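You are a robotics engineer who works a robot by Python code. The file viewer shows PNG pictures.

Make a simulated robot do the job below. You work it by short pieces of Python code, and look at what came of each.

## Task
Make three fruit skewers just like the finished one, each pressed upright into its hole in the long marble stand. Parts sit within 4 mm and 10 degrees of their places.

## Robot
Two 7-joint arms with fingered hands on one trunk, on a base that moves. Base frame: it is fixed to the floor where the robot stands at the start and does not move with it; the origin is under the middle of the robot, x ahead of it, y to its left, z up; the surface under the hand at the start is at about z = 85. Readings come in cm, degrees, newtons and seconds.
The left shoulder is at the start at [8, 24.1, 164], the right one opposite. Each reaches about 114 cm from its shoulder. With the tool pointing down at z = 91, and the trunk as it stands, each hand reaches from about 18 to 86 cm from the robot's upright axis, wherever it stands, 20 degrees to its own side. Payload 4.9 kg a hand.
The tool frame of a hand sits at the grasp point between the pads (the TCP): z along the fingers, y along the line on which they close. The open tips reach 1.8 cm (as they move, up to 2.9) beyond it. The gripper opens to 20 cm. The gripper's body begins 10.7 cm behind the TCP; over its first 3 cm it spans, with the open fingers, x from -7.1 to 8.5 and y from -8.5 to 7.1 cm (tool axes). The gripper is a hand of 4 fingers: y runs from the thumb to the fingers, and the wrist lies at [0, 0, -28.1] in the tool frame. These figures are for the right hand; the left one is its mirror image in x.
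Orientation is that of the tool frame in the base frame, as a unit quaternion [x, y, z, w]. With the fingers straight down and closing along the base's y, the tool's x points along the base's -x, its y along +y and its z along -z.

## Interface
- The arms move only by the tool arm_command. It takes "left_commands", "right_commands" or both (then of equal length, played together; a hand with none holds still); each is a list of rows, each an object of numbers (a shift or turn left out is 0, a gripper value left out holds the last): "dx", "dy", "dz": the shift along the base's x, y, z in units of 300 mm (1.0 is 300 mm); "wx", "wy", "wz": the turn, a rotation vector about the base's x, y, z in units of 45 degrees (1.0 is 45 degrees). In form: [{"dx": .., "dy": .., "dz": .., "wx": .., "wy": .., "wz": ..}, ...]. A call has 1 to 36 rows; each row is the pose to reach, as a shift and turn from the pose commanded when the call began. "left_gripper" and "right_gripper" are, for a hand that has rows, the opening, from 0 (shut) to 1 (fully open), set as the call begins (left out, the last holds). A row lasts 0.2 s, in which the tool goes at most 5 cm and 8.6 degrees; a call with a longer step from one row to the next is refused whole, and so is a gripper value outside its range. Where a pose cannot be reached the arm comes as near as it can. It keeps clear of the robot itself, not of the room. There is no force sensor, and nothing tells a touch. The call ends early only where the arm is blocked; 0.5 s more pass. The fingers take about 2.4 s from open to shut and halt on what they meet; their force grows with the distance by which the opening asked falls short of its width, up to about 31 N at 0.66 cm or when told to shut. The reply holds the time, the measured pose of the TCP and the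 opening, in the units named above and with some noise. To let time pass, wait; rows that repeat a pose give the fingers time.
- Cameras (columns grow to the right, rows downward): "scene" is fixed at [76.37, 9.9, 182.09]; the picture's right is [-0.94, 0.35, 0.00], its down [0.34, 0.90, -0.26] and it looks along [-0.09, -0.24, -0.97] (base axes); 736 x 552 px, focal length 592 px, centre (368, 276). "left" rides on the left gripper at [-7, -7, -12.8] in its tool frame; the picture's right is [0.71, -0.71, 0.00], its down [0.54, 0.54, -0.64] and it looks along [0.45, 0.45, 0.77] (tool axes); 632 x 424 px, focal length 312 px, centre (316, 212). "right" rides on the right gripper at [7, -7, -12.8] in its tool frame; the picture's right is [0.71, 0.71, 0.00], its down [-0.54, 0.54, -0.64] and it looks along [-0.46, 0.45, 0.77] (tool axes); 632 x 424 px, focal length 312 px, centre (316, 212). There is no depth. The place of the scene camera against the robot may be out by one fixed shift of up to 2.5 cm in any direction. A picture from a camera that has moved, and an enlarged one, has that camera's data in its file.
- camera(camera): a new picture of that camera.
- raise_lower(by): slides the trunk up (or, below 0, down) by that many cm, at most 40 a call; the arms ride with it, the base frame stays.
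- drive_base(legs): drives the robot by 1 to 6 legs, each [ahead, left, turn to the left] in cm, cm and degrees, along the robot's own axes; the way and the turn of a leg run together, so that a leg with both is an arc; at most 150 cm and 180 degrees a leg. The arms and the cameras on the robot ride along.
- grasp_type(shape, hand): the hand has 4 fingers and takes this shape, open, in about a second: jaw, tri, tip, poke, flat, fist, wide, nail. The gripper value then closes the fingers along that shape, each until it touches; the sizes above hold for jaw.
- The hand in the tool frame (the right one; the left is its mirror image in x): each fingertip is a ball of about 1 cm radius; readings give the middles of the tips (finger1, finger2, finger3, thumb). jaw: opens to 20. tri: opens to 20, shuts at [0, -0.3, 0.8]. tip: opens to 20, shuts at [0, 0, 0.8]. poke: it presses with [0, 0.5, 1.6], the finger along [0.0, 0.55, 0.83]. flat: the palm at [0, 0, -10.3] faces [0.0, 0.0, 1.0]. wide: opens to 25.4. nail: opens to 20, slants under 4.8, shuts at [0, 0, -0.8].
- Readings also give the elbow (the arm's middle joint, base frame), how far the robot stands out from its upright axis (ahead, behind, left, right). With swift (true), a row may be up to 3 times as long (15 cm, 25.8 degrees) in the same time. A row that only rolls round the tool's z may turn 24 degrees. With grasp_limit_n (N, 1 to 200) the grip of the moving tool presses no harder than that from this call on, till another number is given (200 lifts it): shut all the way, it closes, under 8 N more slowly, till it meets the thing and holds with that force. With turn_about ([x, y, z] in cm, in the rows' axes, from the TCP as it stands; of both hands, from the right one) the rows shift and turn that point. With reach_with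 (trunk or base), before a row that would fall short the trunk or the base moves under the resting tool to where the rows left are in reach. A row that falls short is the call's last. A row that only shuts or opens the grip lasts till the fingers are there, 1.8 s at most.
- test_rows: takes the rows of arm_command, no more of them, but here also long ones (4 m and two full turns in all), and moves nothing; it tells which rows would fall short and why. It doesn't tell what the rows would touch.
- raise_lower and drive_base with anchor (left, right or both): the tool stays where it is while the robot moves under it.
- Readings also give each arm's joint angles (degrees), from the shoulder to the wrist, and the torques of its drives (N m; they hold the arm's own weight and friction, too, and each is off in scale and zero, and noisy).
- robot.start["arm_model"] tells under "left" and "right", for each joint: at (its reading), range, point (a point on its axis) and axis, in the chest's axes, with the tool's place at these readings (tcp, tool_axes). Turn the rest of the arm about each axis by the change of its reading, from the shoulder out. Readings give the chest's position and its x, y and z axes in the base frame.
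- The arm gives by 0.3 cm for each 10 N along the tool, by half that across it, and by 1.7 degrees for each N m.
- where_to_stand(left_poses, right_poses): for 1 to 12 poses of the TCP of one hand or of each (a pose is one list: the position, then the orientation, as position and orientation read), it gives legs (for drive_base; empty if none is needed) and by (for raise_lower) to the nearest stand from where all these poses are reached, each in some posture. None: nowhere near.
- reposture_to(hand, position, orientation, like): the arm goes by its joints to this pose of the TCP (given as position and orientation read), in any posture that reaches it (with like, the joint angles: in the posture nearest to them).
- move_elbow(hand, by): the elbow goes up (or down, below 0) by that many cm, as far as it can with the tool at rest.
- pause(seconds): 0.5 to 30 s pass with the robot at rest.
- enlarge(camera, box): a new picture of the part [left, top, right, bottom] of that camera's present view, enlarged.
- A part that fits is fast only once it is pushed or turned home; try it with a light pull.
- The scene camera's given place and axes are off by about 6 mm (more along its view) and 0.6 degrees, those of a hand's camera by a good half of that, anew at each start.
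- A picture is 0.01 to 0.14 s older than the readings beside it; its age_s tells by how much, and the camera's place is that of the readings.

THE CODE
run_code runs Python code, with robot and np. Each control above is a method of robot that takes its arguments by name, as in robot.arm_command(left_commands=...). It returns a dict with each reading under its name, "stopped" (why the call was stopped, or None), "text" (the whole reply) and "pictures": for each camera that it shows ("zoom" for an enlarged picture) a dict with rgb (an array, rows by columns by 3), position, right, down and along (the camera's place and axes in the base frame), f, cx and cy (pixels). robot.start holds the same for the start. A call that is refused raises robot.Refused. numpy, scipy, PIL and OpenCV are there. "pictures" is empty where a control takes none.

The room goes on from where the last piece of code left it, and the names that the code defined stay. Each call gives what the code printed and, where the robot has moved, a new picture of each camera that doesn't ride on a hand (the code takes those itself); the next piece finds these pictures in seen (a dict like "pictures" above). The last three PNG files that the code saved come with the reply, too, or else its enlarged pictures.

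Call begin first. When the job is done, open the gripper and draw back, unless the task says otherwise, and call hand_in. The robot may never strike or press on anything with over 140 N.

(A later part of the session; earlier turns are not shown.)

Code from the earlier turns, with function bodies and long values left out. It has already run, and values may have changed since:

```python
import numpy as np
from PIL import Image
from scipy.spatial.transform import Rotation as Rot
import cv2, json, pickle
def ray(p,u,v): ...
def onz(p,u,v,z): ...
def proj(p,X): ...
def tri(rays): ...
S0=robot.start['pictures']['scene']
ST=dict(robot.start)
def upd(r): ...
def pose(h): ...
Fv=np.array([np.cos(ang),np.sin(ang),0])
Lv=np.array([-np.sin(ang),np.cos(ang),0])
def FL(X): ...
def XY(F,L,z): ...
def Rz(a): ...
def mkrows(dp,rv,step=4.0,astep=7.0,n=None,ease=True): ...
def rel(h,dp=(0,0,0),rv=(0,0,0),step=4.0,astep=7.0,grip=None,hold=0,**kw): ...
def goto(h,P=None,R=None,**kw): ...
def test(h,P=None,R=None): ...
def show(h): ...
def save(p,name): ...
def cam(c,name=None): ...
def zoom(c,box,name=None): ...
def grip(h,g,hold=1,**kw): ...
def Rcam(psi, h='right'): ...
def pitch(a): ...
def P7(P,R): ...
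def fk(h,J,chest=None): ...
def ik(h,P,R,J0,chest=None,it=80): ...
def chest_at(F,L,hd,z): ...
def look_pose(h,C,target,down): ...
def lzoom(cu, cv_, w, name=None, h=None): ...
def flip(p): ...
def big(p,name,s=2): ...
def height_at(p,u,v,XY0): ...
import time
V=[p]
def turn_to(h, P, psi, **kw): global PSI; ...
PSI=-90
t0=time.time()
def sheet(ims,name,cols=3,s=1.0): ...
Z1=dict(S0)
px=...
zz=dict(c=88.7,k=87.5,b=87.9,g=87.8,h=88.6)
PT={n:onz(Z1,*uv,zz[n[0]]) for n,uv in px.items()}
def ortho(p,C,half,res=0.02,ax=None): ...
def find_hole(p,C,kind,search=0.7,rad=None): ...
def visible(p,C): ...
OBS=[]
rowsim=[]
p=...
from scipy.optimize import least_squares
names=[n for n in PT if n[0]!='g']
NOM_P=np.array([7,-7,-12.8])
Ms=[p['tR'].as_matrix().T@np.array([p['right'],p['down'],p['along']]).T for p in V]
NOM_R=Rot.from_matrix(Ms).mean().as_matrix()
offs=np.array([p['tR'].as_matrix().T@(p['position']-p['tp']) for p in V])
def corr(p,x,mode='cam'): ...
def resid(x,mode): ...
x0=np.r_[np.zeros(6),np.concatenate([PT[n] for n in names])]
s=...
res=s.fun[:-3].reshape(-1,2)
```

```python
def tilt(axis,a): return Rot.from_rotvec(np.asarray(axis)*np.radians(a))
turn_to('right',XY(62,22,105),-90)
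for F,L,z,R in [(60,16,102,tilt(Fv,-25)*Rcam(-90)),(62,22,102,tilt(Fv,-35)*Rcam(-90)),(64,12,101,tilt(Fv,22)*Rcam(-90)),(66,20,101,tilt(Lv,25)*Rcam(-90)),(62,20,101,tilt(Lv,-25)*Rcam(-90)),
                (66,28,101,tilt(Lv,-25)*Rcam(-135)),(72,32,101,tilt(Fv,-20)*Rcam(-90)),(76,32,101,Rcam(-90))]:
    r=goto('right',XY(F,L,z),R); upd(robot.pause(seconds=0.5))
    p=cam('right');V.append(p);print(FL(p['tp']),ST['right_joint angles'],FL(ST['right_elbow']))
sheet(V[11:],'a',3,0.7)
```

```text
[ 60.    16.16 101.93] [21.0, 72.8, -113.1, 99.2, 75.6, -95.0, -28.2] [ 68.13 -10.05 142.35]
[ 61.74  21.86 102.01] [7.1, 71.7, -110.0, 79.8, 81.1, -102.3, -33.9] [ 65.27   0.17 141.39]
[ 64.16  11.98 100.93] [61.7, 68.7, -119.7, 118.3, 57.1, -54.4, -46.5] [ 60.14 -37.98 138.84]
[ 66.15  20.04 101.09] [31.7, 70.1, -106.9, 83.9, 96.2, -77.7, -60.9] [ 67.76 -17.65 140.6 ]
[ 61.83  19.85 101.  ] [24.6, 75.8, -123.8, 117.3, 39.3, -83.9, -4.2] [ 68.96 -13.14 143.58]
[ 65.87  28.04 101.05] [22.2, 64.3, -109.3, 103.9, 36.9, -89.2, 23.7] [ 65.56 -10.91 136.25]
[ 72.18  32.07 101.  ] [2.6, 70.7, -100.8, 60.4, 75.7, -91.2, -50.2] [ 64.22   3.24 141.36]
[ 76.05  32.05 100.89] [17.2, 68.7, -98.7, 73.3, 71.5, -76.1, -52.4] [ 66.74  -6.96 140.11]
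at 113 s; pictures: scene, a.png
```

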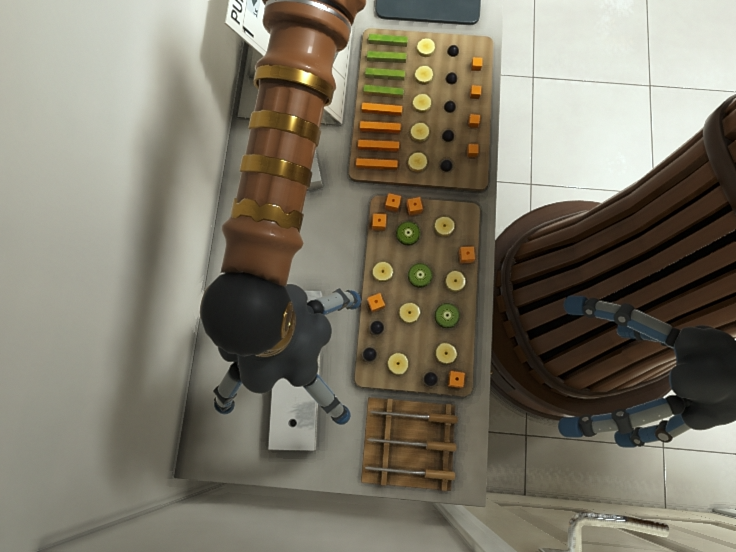

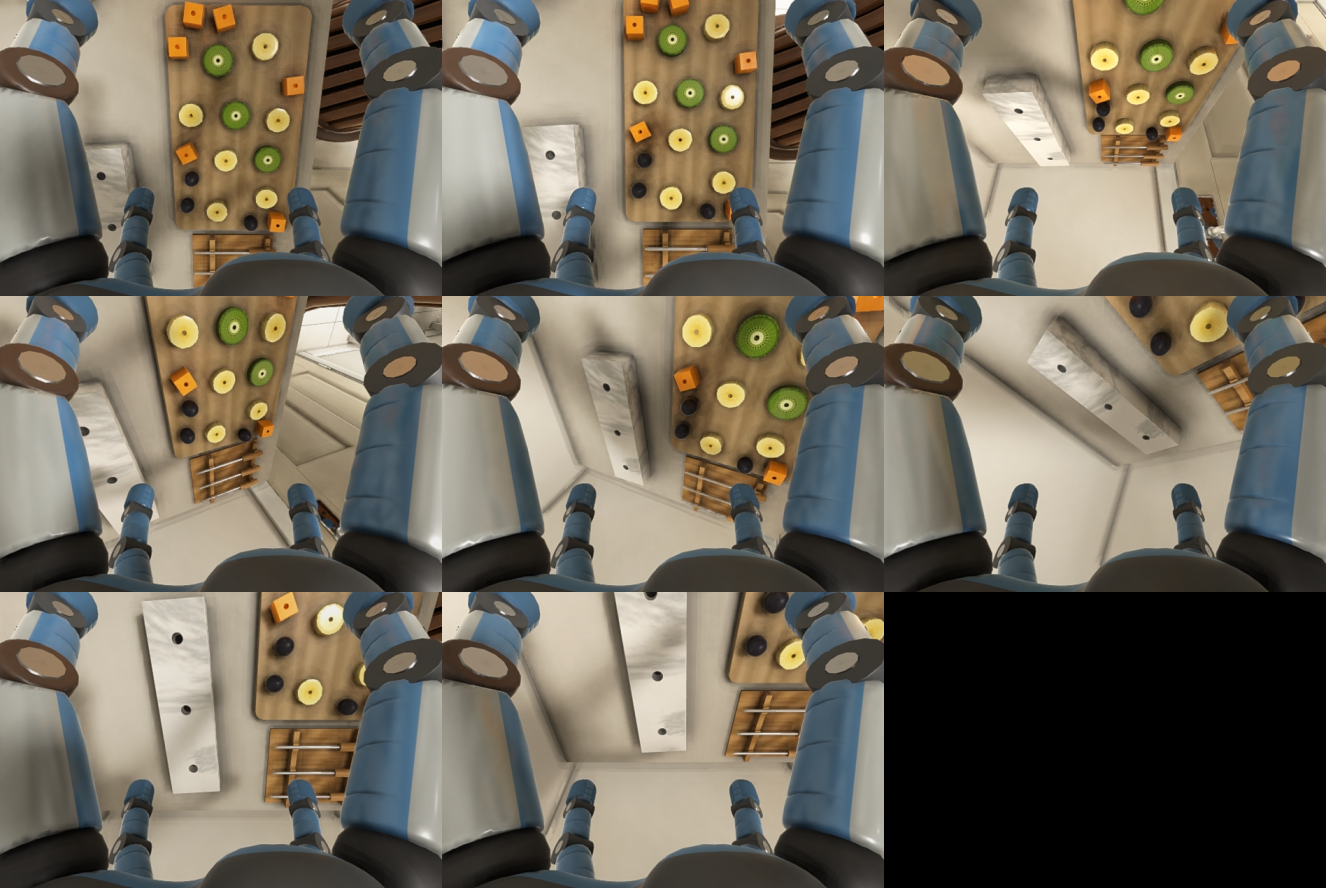

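```python
for n in names: PT[n]=PT[n]+np.array([0,0,8.45]) if PT[n][2]<83 else PT[n]
OBS=[]
for vi,p in enumerate(V):
    for n in names:
        C=PT[n]
        if not visible(p,C): continue
        P,s_,rms,rad,im=find_hole(p,C,n[0],search=0.5,rad=0.63 if n[0]=='h' else 0.25)
        if s_>0.12 and rms<0.03: OBS.append((vi,n,proj(p,P),rad))
print(len(OBS))
nv=len(V);npt=len(names)
ovi=np.array([o[0] for o in OBS]);oni=np.array([names.index(o[1]) for o in OBS]);ouv=np.array([o[2] for o in OBS])
RC=np.array([np.array([p['right'],p['down'],p['along']]).T for p in V]);CC=np.array([p['position'] for p in V])
TM=np.array([p['tR'].as_matrix() for p in V]);TP=np.array([p['tp'] for p in V])
def unpack(x):
    return x[:6],x[6:12],x[12:12+6*nv].reshape(nv,6),x[12+6*nv:].reshape(-1,3)
def truecams(x):
    a,b,d,P=unpack(x)
    Rt=RC@Rot.from_rotvec(np.radians(d[:,3:])).as_matrix(); Ct=CC+d[:,:3]
    return Rt,Ct
def resid(x,sc=0.05,st=0.08,sa=0.08,sat=0.1):
    a,b,d,P=unpack(x);Rt,Ct=truecams(x)
    Xc=np.einsum('nij,ni->nj',Rt[ovi],P[oni]-Ct[ovi]); uv=311.7*Xc[:,:2]/Xc[:,2:]+[316,212]
    Ra=Rot.from_rotvec(np.radians(a[3:])).as_matrix();Rb=Rot.from_rotvec(np.radians(b[3:])).as_matrix()
    e1=Ct-(CC+RC@a[:3]); e1r=np.degrees(Rot.from_matrix(Rt@np.transpose(RC@Ra,(0,2,1))).as_rotvec())
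    e2=Ct-(TP+TM@(NOM_P+b[:3])); e2r=np.degrees(Rot.from_matrix(Rt@np.transpose(TM@NOM_R@Rb,(0,2,1))).as_rotvec())
    resid.e=(e1,e1r,e2,e2r,uv-ouv)
    return np.concatenate([((uv-ouv)/0.2).ravel(),(e1/sc).ravel(),(e1r/sa).ravel(),(e2/st).ravel(),(e2r/sat).ravel(),a[:3]/0.4,b[:3]/0.4])
x0=np.r_[np.zeros(12+6*nv),np.concatenate([PT[n] for n in names])]
s=least_squares(resid,x0,kwargs=dict(sc=0.08,st=0.08),loss='soft_l1',f_scale=2);resid(s.x)
print([e.std(0).round(3) for e in resid.e])
a,b,d,P=unpack(s.x);print(a,b)
for n,Pp in zip(names,P): print(n,FL(Pp))
print(np.c_[resid.e[0],resid.e[2]])
```

```text
177
[array([0.05, 0.06, 0.05]), array([0.03, 0.04, 0.04]), array([0.04, 0.07, 0.06]), array([0.05, 0.05, 0.05]), array([0.06, 0.05])]
[ 0.   -0.09 -0.04  0.2  -0.    0.01] [ 0.06  0.02  0.02  0.2   0.02 -0.  ]
cA [63.31  3.67 88.37]
cB [59.57  4.03 88.38]
cC [65.38  7.4  88.39]
cD [50.31 11.96 88.39]
cE [64.77 21.42 88.41]
cF [51.12 32.71 88.41]
k1 [60.35  8.82 87.3 ]
k2 [57.86 16.01 87.3 ]
k3 [53.02 22.46 87.31]
b1 [54.3   7.14 87.49]
b2 [64.09 15.99 87.5 ]
b3 [51.97 16.61 87.49]
b4 [59.19 22.57 87.51]
b5 [52.9 28.7 87.5]
b6 [60.46 30.99 87.51]
h1 [77.13 24.63 88.39]
h2 [76.6  33.13 88.39]
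h3 [76.06 41.62 88.39]
[[ 0.02 -0.04  0.    0.01 -0.02 -0.06]
 [-0.05 -0.16  0.04  0.04  0.01  0.13]
 [-0.02 -0.03 -0.03  0.03 -0.17  0.02]
 [ 0.   -0.03  0.    0.09  0.06  0.06]
 [-0.01 -0.1  -0.06 -0.    0.1   0.  ]
 [ 0.02  0.02  0.05 -0.01  0.1   0.1 ]
 [ 0.04 -0.1   0.02  0.07  0.08  0.  ]
 [-0.09 -0.05 -0.03  0.04  0.1  -0.02]
 [ 0.02 -0.13  0.01 -0.07  0.1   0.07]
 [-0.11 -0.04  0.04  0.06 -0.01 -0.05]
 [-0.03  0.05  0.03  0.    0.02 -0.03]
 [-0.02 -0.   -0.09  0.04 -0.    0.01]
 [-0.   -0.03 -0.1   0.03  0.06  0.01]
 [-0.06  0.01  0.05  0.01  0.   -0.06]
 [-0.1   0.06  0.09 -0.02  0.03 -0.05]
 [-0.04  0.08 -0.04  0.08  0.13  0.01]
 [ 0.   -0.01  0.02  0.03 -0.12 -0.02]
 [ 0.1  -0.03  0.02 -0.05  0.07 -0.09]
 [-0.08 -0.09 -0.02  0.    0.02 -0.01]]
at 113 s; pictures: none, as the robot has not moved
```

```python
for n,Pp in zip(names,P): PT[n]=Pp.copy()
CA,CB=a.copy(),b.copy()
MP=NOM_P+CB[:3]; MR=NOM_R@Rot.from_rotvec(np.radians(CB[3:])).as_matrix()   # true mount of the right camera
Rt,Ct=truecams(s.x)
def setcam(p,C,Rm):
    q=dict(p);q['position']=np.array(C);q['right'],q['down'],q['along']=Rm.T;return q
VT=[setcam(p,Ct[i],Rt[i]) for i,p in enumerate(V)]
def fuse(p):
    # best camera pose from the two readings
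    Rc=np.array([p['right'],p['down'],p['along']]).T; M=p['tR'].as_matrix()
    C1=p['position']+Rc@CA[:3]; R1=Rc@Rot.from_rotvec(np.radians(CA[3:])).as_matrix()
    C2=p['tp']+M@MP; R2=M@MR
    return setcam(p,(C1+C2)/2,Rot.from_matrix([R1,R2]).mean([0.65,0.35]).as_matrix())
def tcp_of(q):
    Rc=np.array([q['right'],q['down'],q['along']]).T; M=Rc@MR.T
    return q['position']-M@MP,Rot.from_matrix(M)
def toolcam(p): return setcam(p,MP,MR)
LM={n:PT[n] for n in names}
def pnp(q,use=None,vis=visible,verbose=False):
    X=[];U=[];nm=[]
    for n,C in LM.items():
        if use and n not in use: continue
        if not vis(q,C): continue
        Pp,s_,rms,rad,im=find_hole(q,C,n[0],search=0.3,rad=0.63 if n[0]=='h' else 0.25)
        if s_>0.12 and rms<0.03: X.append(C);U.append(proj(q,Pp));nm.append(n)
    if not X: return q
    X=np.array(X);U=np.array(U);Rc=np.array([q['right'],q['down'],q['along']]).T
    mk=lambda x:setcam(q,q['position']+x[:3],Rc@cv2.Rodrigues(np.radians(x[3:]))[0])
    k=q['f']/311.7
    s=least_squares(lambda x:np.r_[((proj(mk(x),X)-U)/(0.1*k)).ravel(),x[:3]/0.05,x[3:]/0.04],np.zeros(6),loss='soft_l1',f_scale=2)
    if verbose: print('pnp',nm,s.x,np.abs(s.fun[:-6]).max())
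    return mk(s.x)
def same(z,q): return setcam(z,q['position'],np.array([q['right'],q['down'],q['along']]).T)
def zoom_at(q,X,w,name=None):
    u,v=proj(q,X); h=w*424/632
    u=np.clip(u,w/2,632-w/2);v=np.clip(v,h/2,424-h/2)
    z=same(zoom(q['cam'],[u-w/2,v-h/2,u+w/2,v+h/2]),q)
    if name: big(z,name)
    return z
goto('right',XY(60,36,99),tilt(Fv,-15)*Rcam(-90)); upd(robot.pause(seconds=0.5))
q1=pnp(fuse(cam('right')),verbose=True); K1=zoom_at(q1,XY(58,43,87.5),220,'a')
save(q1,'b')
Lr=lzoom(205,300,140);big(Lr,'c')
```

```text
pnp ['cF', 'b5', 'b6', 'h3'] [-0.02  0.    0.08 -0.01 -0.01  0.01] 1.4103166335004858
at 115 s; pictures: scene, a.png, b.png, c.png
```

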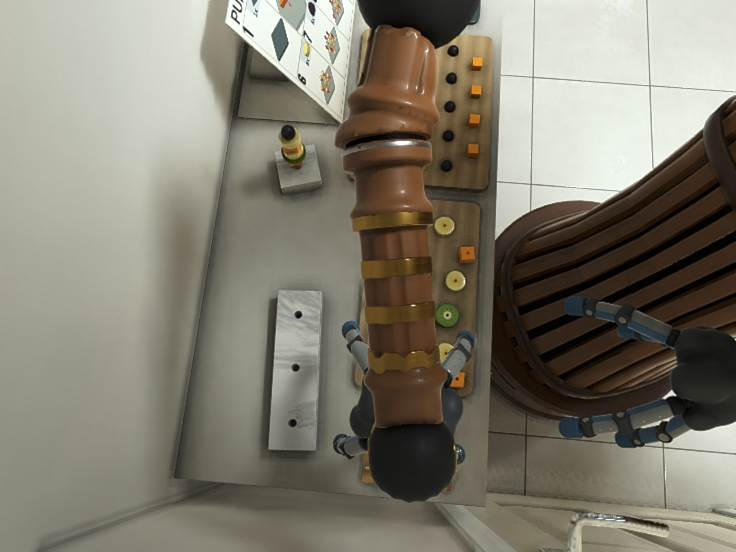

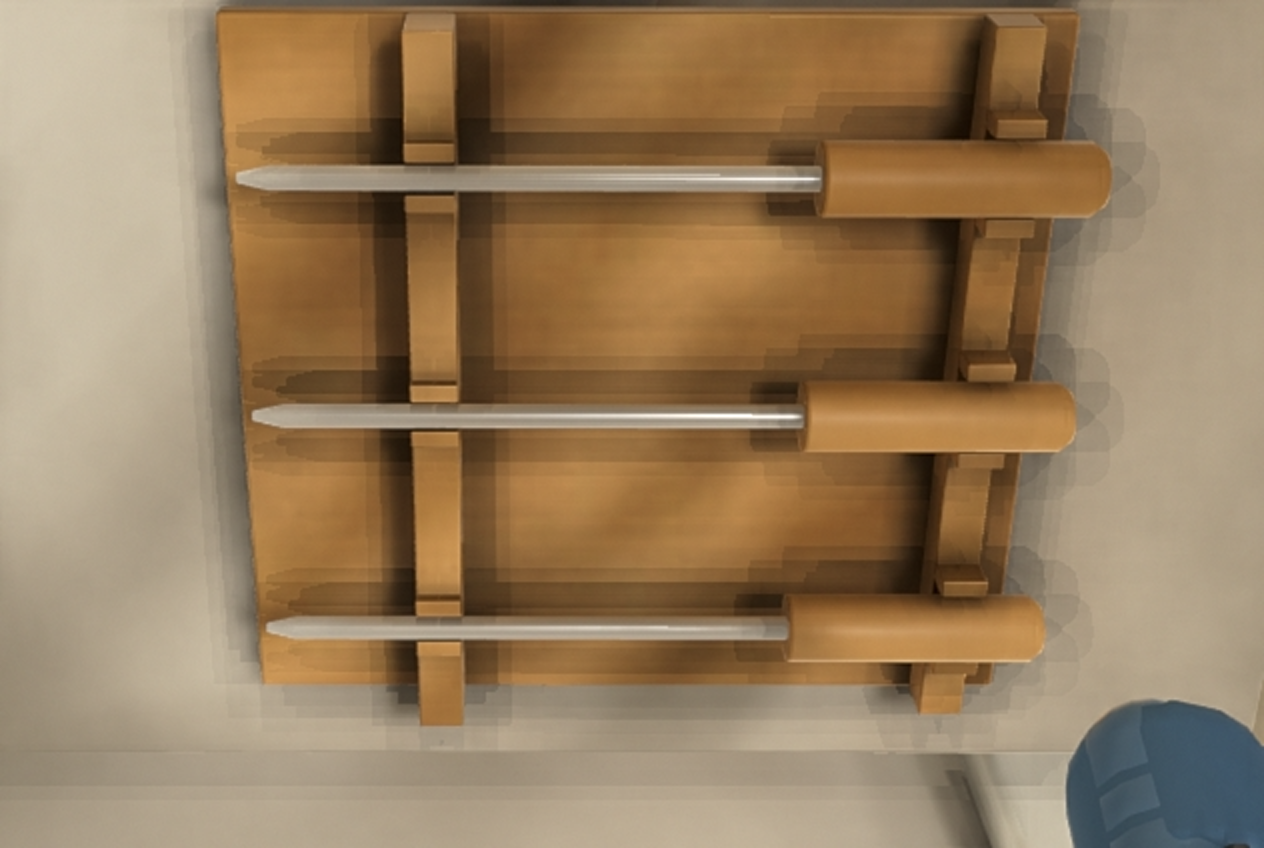

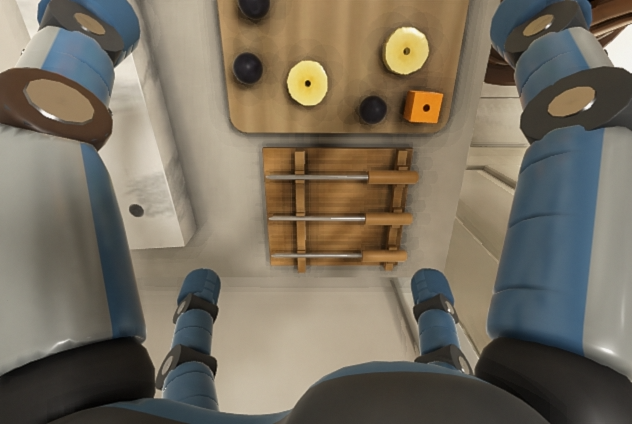

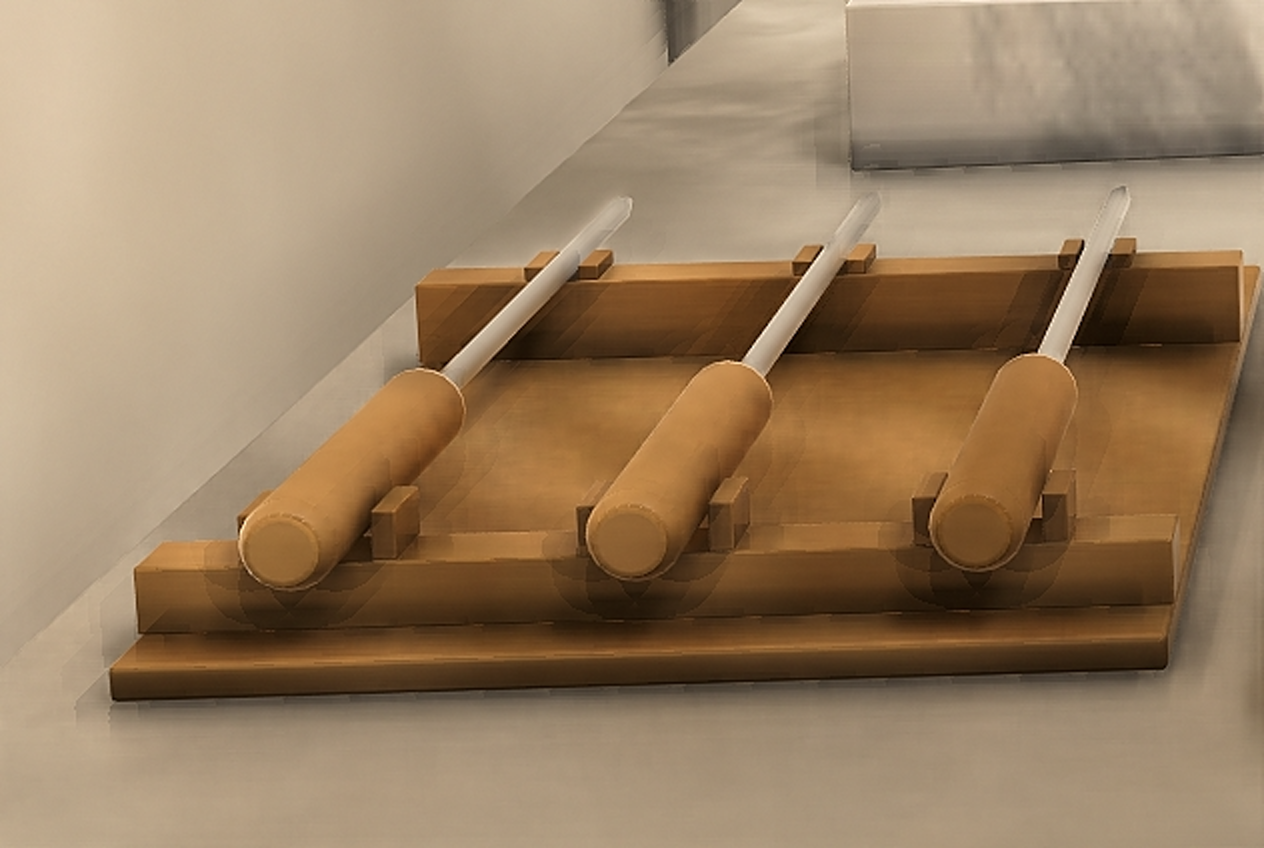

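```python
goto('right',XY(62,34,101),Rcam(-90));PSI=-90
turn_to('right',XY(66,38,98),0); upd(robot.pause(seconds=0.5)); show('right')
q2=pnp(fuse(cam('right')),verbose=True); K2=zoom_at(q2,XY(58.5,43,87),280,'a')
save(q2,'b')
```

```text
right pos [75.71  5.68 97.86] FL [65.69 38.07 97.86] x [ 0.32 -0.95  0.  ] y [-0.95 -0.32  0.01] z [-0.01 -0.   -1.  ] w 19.98 elbowFL [ 65.48  -0.   142.15] J [7.5, 72.0, -108.0, 75.4, 76.1, -68.9, -128.6]
pnp ['cF', 'k3', 'b4', 'b5', 'b6'] [ 0.02  0.13  0.04 -0.02 -0.03 -0.01] 0.7430049196781852
at 120 s; pictures: scene, a.png, b.png
```

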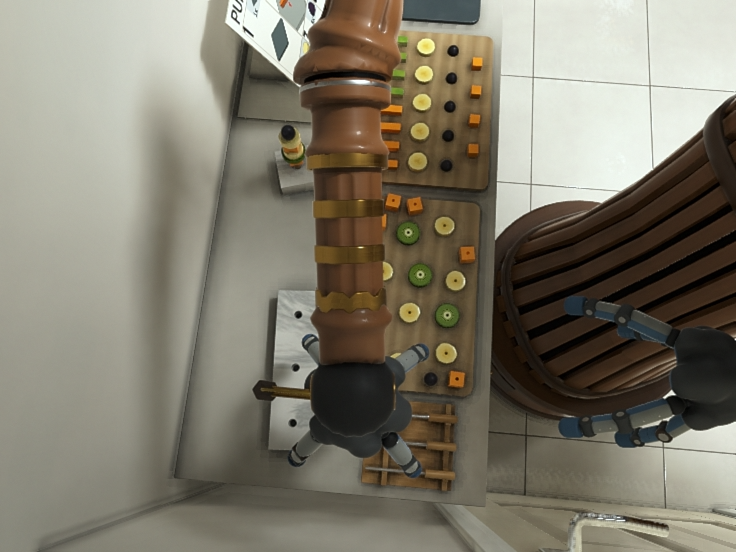

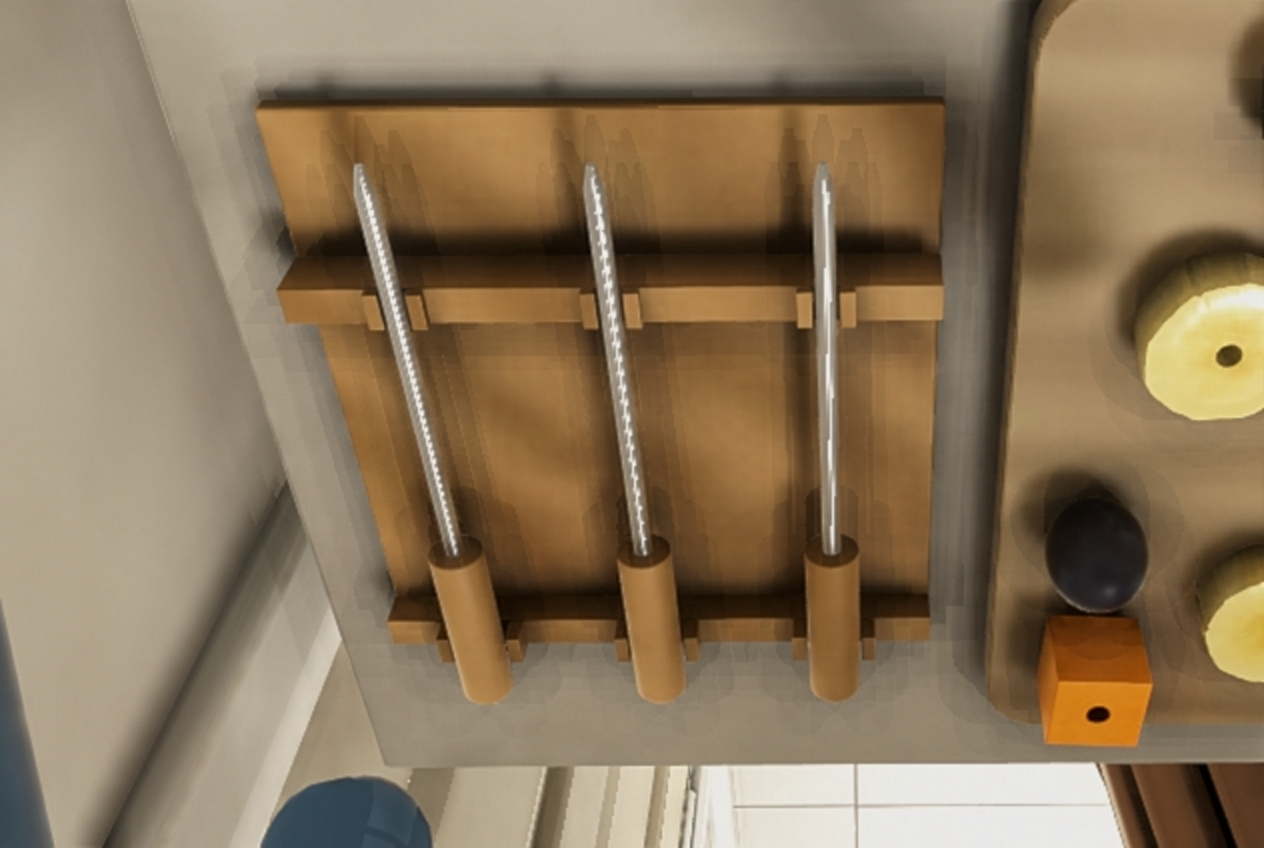

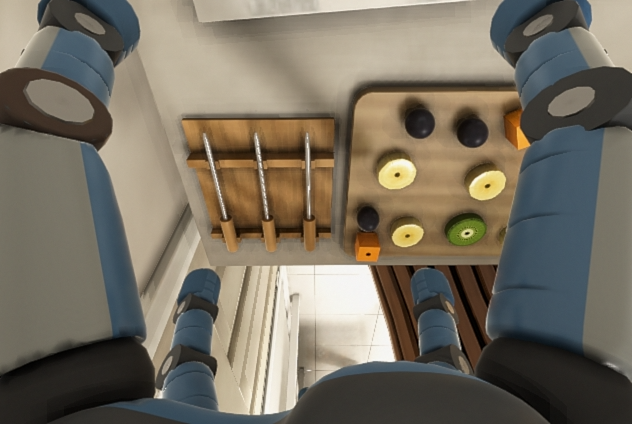

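```python
def r2(p,u,v): return ray(p,u/2,v/2)
SK={}
for i,(t1,t2,s1,s2,e1) in enumerate([((237,178),(823,166),(820,179),(832,551),(1108,178)),((253,415),(590,167),(802,417),(644,551),(1073,417)),((267,627),(358,167),(787,628),(455,553),(1043,628))]):
    T,e=tri([r2(K1,*t1),r2(K2,*t2)]); S,e2=tri([r2(K1,*s1),r2(K2,*s2)]); E=onz(K1,e1[0]/2,e1[1]/2,S[2])
    print(i+1,'tip',FL(T),e,'shoulder',FL(S),e2,'end',FL(E),np.linalg.norm(T-S),np.linalg.norm(S-E))
    SK[i+1]=(T,S,E)
for n,a_,b_ in [('plate far right',(219,12),(944,100)),('plate far left',(264,683),(257,103)),('bar far top right',(405,31),(943,287)),('bar far top right n',(455,31),(942,320)),('bar near',(997,27),(930,622))]:
    X,e=tri([r2(K1,*a_),r2(K2,*b_)]);print(n,FL(X),e)
d=np.linalg.norm(SK[1][1]-K1['position']);print('handle dia',(217-141)/2*((SK[1][1]-K1['position'])@K1['along'])/K1['f'],'blade',(192-166)/2*((SK[1][1]-K1['position'])@K1['along'])/K1['f'])
print('counter left end',FL(onz(K2,128/2,0,85)),FL(onz(K2,387/2,765/2,85)))
# door frame: vertical edge seen in q1 and q2
def vline(p,a_,b_):
    o,d1=ray(p,*a_);_,d2=ray(p,*b_);n=np.cross(d1,d2);return n/np.linalg.norm(n),o
n1,o1=vline(K2,(110/2,845/2),(288/2,485/2));n2,o2=vline(q1,(395,280),(418,340))
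xy=np.linalg.solve(np.array([n1[:2],n2[:2]]),np.array([n1[:2]@o1[:2],n2[:2]@o2[:2]]));print('door frame edge',FL(np.r_[xy,0]),n1[2],n2[2])
```

```text
1 tip [64.33 38.85 87.12] [0.00601182937157297, 0.0060118293715751125] shoulder [55.09 38.87 87.09] [0.00019550148582504336, 0.00019550148581703054] end [50.52 38.85 87.09] 9.234053968822796 4.570197009545362
2 tip [64.33 43.05 87.09] [0.01791482250312201, 0.01791482250312919] shoulder [55.1  43.07 87.06] [0.012435483642494562, 0.01243548364248862] end [50.52 43.08 87.06] 9.234041841592289 4.579255938673428
3 tip [64.35 47.24 87.07] [0.007246650539260147, 0.00724665053927494] shoulder [55.08 47.27 87.05] [0.0004630014148717592, 0.0004630014148777624] end [50.51 47.27 87.05] 9.269273295003865 4.573778625245446
plate far right [64.75 36.62 85.27] [0.020499430275476283, 0.02049943027547866]
plate far left [64.78 49.57 85.32] [0.05321547113335144, 0.053215471133344835]
bar far top right [61.63 36.58 86.79] [0.01000287018458472, 0.010002870184581996]
bar far top right n [60.86 36.58 86.76] [0.002856135978005064, 0.0028561359780191237]
bar near [52.41 36.58 86.58] [0.022800014398846814, 0.022800014398837835]
handle dia 1.2054133172809274 blade 0.4123782401224225
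counter left end [66.63 51.44 85.  ] [45.51 51.43 85.  ]
door frame edge [49.03 55.69  0.  ] -0.0013013422818456278 0.0030154085938354203
at 120 s; pictures: none, as the robot has not moved
```

```python
goto('right',XY(66,32,110),Rcam(0))
r=grip('right',0.12,hold=3);print(ST['right_width'],ST['right_fingertips'])
Rh=Rz(60)*pitch(80)*Rcam(0)
print(test('right',XY(66,36,110),Rh)['text'])
```

```text
2.33 [[2.03, -0.03, 0.86], [-0.03, 1.95, 0.77], [-2.03, 0.03, 0.81], [0.02, -1.96, 0.86]]
every row is in reach
right fingertips at the last pose, as now bent (base frame): [[76.8, 3.2, 111.3], [76.4, 3.0, 108.5], [74.8, 5.3, 108.5], [75.2, 5.6, 111.4]]
at 125 s; pictures: scene
```

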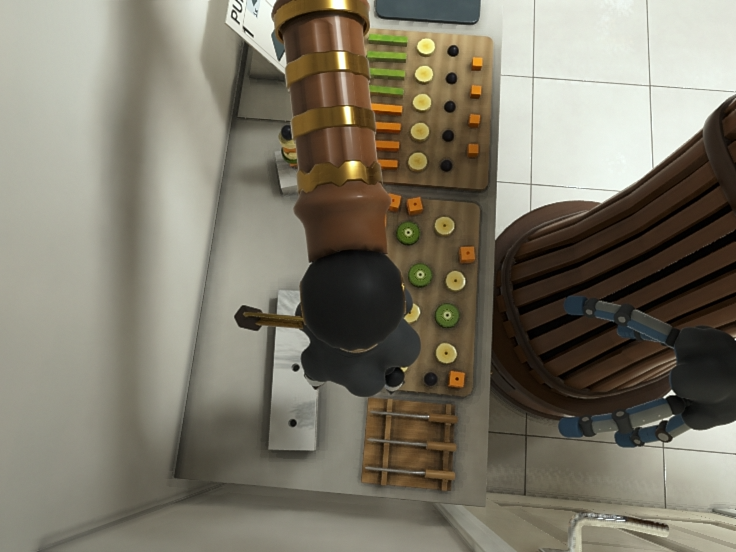

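```python
def staged(h,P,R,n=3,**kw):
    p0,q0=pose(h); rv=(R*q0.inv()).as_rotvec()
    for i in range(1,n+1):
        r=goto(h,p0+(P-p0)*i/n,Rot.from_rotvec(rv*i/n)*q0,**kw)
        e=FL(ST[h+'_elbow']);print(i,'elbow',e,'J',ST[h+'_joint angles'])
        if r.get('stopped') or e[2]<105: print('halt');break
    return r
staged('right',XY(66,36,110),Rh,4);show('right')
Lp=flip(cam('left'));big(Lp,'a')
q=cam('right');big(q,'b')
```

```text
1 elbow [ 70.32 -10.11 150.31] J [21.2, 84.0, -112.0, 109.4, 54.4, -68.4, -116.0]
2 elbow [ 69.78 -12.12 148.34] J [23.4, 81.9, -120.3, 117.9, 22.4, -67.9, -109.1]
3 elbow [ 69.31 -14.51 144.66] J [26.2, 78.0, -130.4, 118.2, -11.5, -66.1, -106.2]
4 elbow [ 66.91 -17.67 139.58] J [30.1, 71.3, -137.4, 109.9, -46.5, -62.2, -102.9]
right pos [ 75.03   3.58 109.88] FL [ 65.99  35.88 109.88] x [ 0.5  -0.51  0.7 ] y [ 0.3  -0.66 -0.69] z [ 0.82  0.55 -0.17] w 2.42 elbowFL [ 66.91 -17.67 139.58] J [30.1, 71.3, -137.4, 109.9, -46.5, -62.2, -102.9]
at 130 s; pictures: scene, a.png, b.png
```

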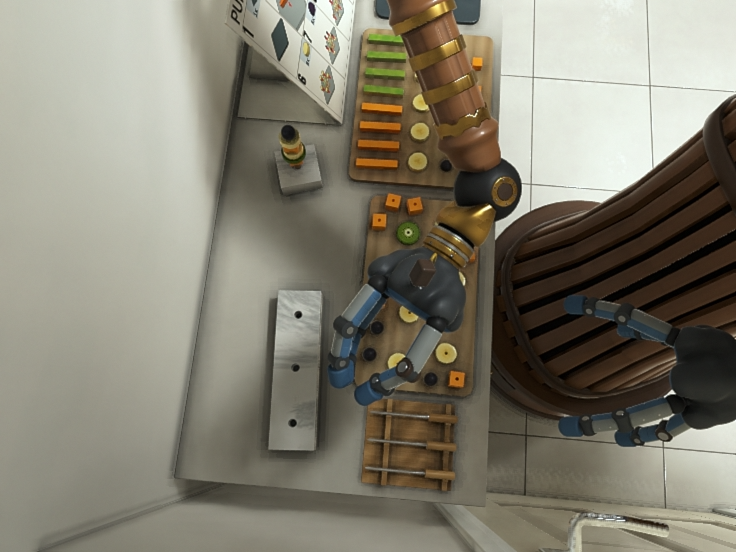

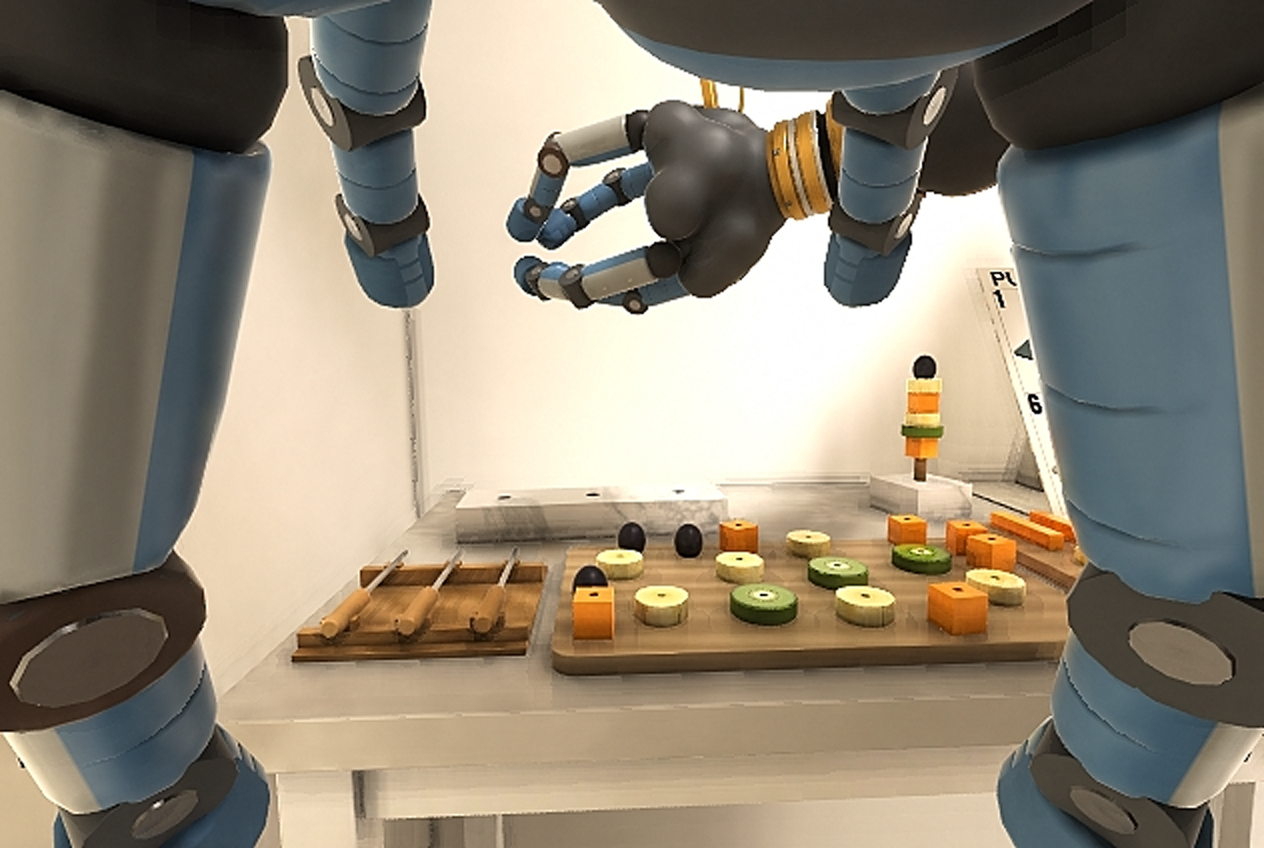

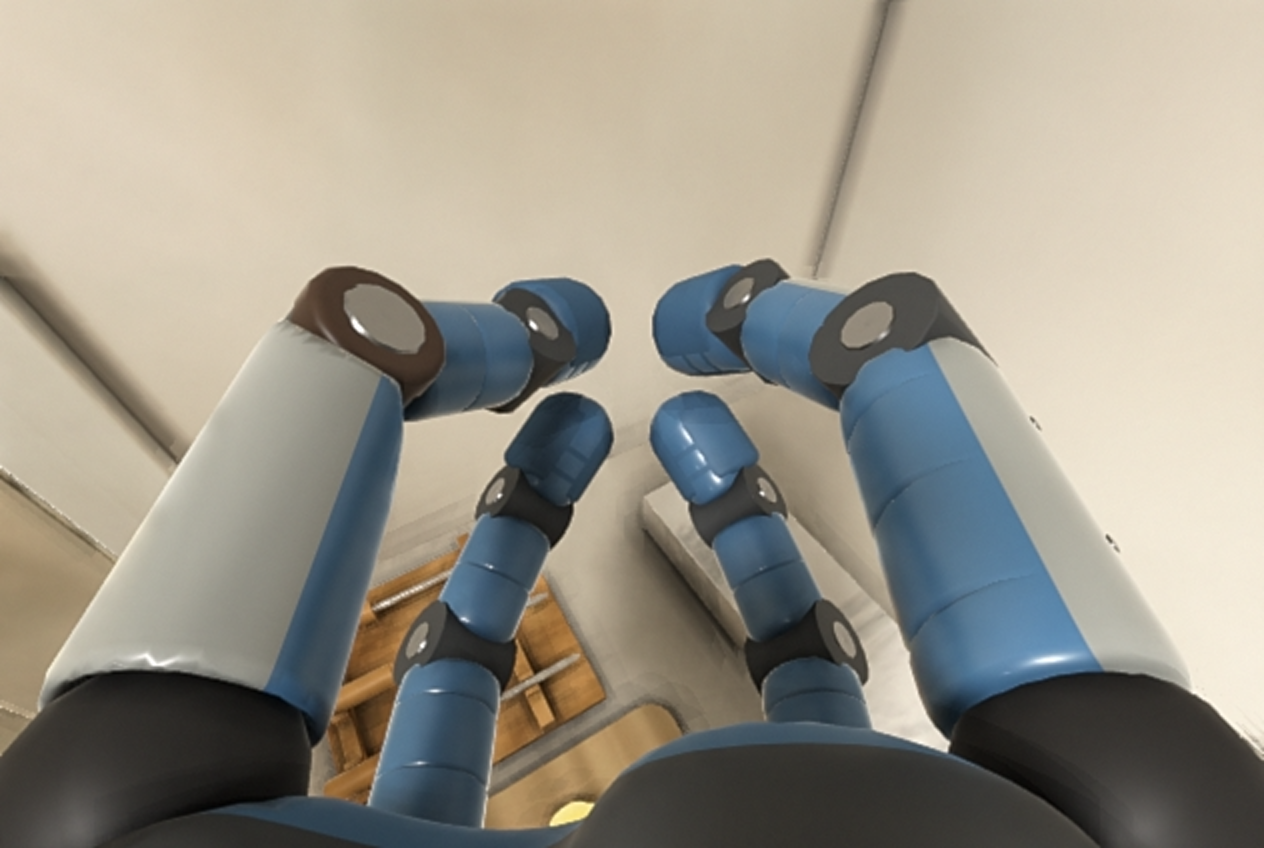

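```python
def visany(p,C):
    if (C-p['position'])@p['along']<3: return False
    u,v=proj(p,C); return 12<u<620 and 12<v<370
def loc(verbose=False,name=None):
    q=pnp(fuse(cam('right')),vis=visany,verbose=verbose)
    if name: big(q,name)
    return q
def correct(P,R=None,verbose=True,**kw):
    q=loc(verbose); p,r_=tcp_of(q)
    dp=np.asarray(P)-p; rv=np.zeros(3) if R is None else (R*r_.inv()).as_rotvec()
    if verbose: print('corr',FL(dp),np.degrees(rv))
    return rel('right',dp,rv,hold=1,**kw)
def pickpose(i,roll=0,dz=-0.1,Fc=57.97):
    T,S,E=SK[i]; d=(T-S)/np.linalg.norm(T-S); M=S+d*(Fc-S@Fv); M[2]=87.07+dz
    R=tilt(Fv,roll)*pitch(-10)*Rcam(0)
    return M-0.8*R.apply([0,0,1]),R
Pp,Rp=pickpose(1)
staged('right',XY(62,36,108),Rp,4)
goto('right',Pp+[0,0,8],Rp)
r=grip('right',0.115,hold=3);print(ST['right_width'],ST['right_fingertips'])
correct(Pp+[0,0,3],Rp,step=2)
q=loc(True,'a'); print(FL(tcp_of(q)[0]-Pp))
Lp=lzoom(225,270,200);big(Lp,'b')
```

```text
1 elbow [ 68.74 -14.82 142.78] J [26.9, 75.2, -128.0, 117.7, -9.1, -64.8, -110.1]
2 elbow [ 69.56 -11.11 146.85] J [22.5, 78.8, -117.4, 115.1, 27.1, -65.7, -114.0]
3 elbow [ 69.12  -8.04 147.99] J [18.6, 80.0, -109.0, 104.1, 61.3, -67.8, -121.0]
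4 elbow [ 68.29  -4.34 145.72] J [13.8, 76.8, -102.2, 86.4, 87.2, -76.0, -129.4]
2.42 [[2.16, -0.01, 0.78], [-0.01, 2.25, 0.75], [-2.2, -0.03, 0.76], [0.02, -1.96, 0.86]]
pnp ['k3', 'b3', 'b4', 'b6'] [-0.03 -0.02 -0.01  0.02 -0.03 -0.01] 1.7579516192404299
corr [-0.09 -0.13 -5.07] [ 0.04 -0.01  0.24]
pnp ['cF', 'k3', 'b3', 'b4', 'b6'] [ 0.03  0.02  0.01 -0.   -0.03 -0.02] 2.0493583295728968
[-0.07 -0.02  3.15]
at 138 s; pictures: scene, a.png, b.png
```

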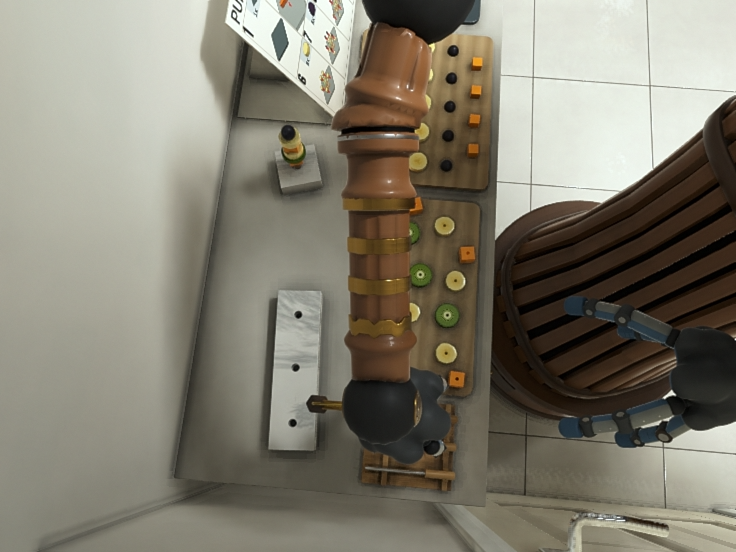

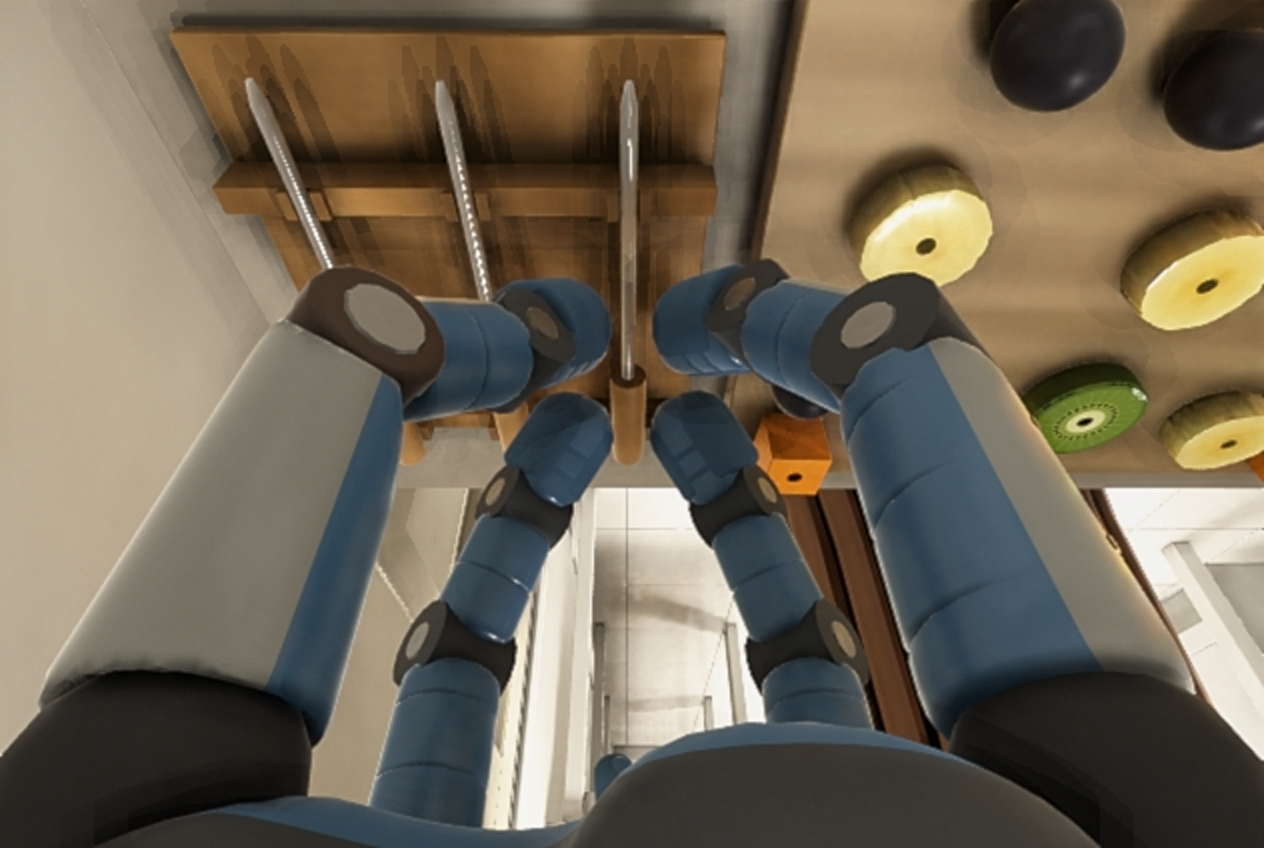

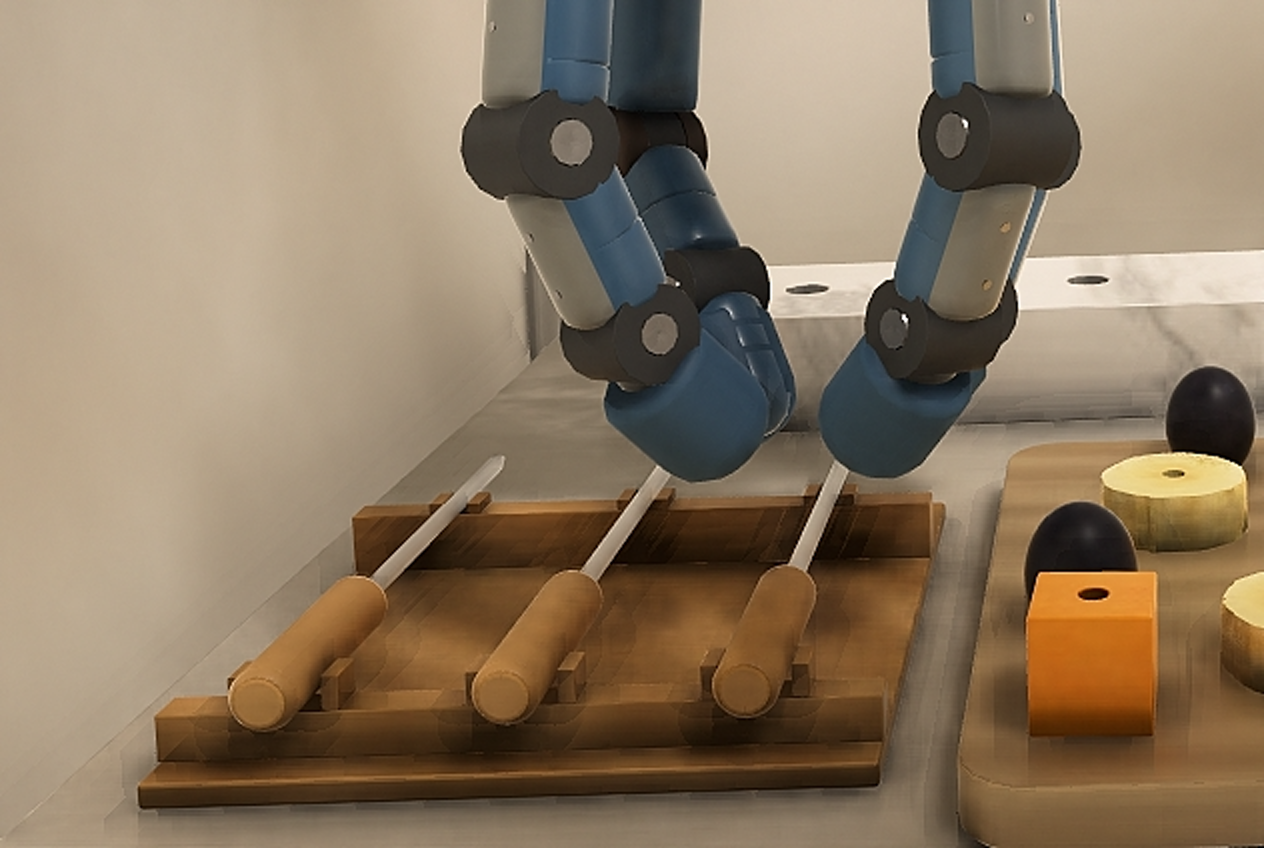

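```python
Pp,Rp=pickpose(1,dz=-0.05,Fc=57.5)
correct(Pp+[0,0,1.2],Rp,step=1)
correct(Pp,Rp,step=0.5)
q=loc(True); print(FL(tcp_of(q)[0]-Pp),ST['right_fingertips'])
zoom_at(q,Pp,260,'a')
Lp=lzoom(240,290,130);big(Lp,'b')
```

```text
pnp ['cF', 'k3', 'b3', 'b4', 'b6'] [ 0.03  0.02  0.   -0.   -0.03 -0.02] 2.056755910730317
corr [-0.4   0.02 -1.9 ] [ 0.05 -0.15 -0.31]
pnp ['cF', 'k3', 'b6'] [-0.05  0.01 -0.06 -0.01  0.   -0.03] 0.8565391668605571
corr [-0.05 -0.03 -1.1 ] [-0.13  0.24  0.26]
pnp ['cF', 'k3', 'b6'] [ 0.03  0.13 -0.01 -0.    0.1  -0.14] 1.9253048830978514
[ 0.01 -0.07 -0.  ] [[2.16, -0.01, 0.78], [-0.01, 2.25, 0.75], [-2.2, -0.03, 0.76], [0.02, -1.96, 0.86]]
at 140 s; pictures: scene, a.png, b.png
```

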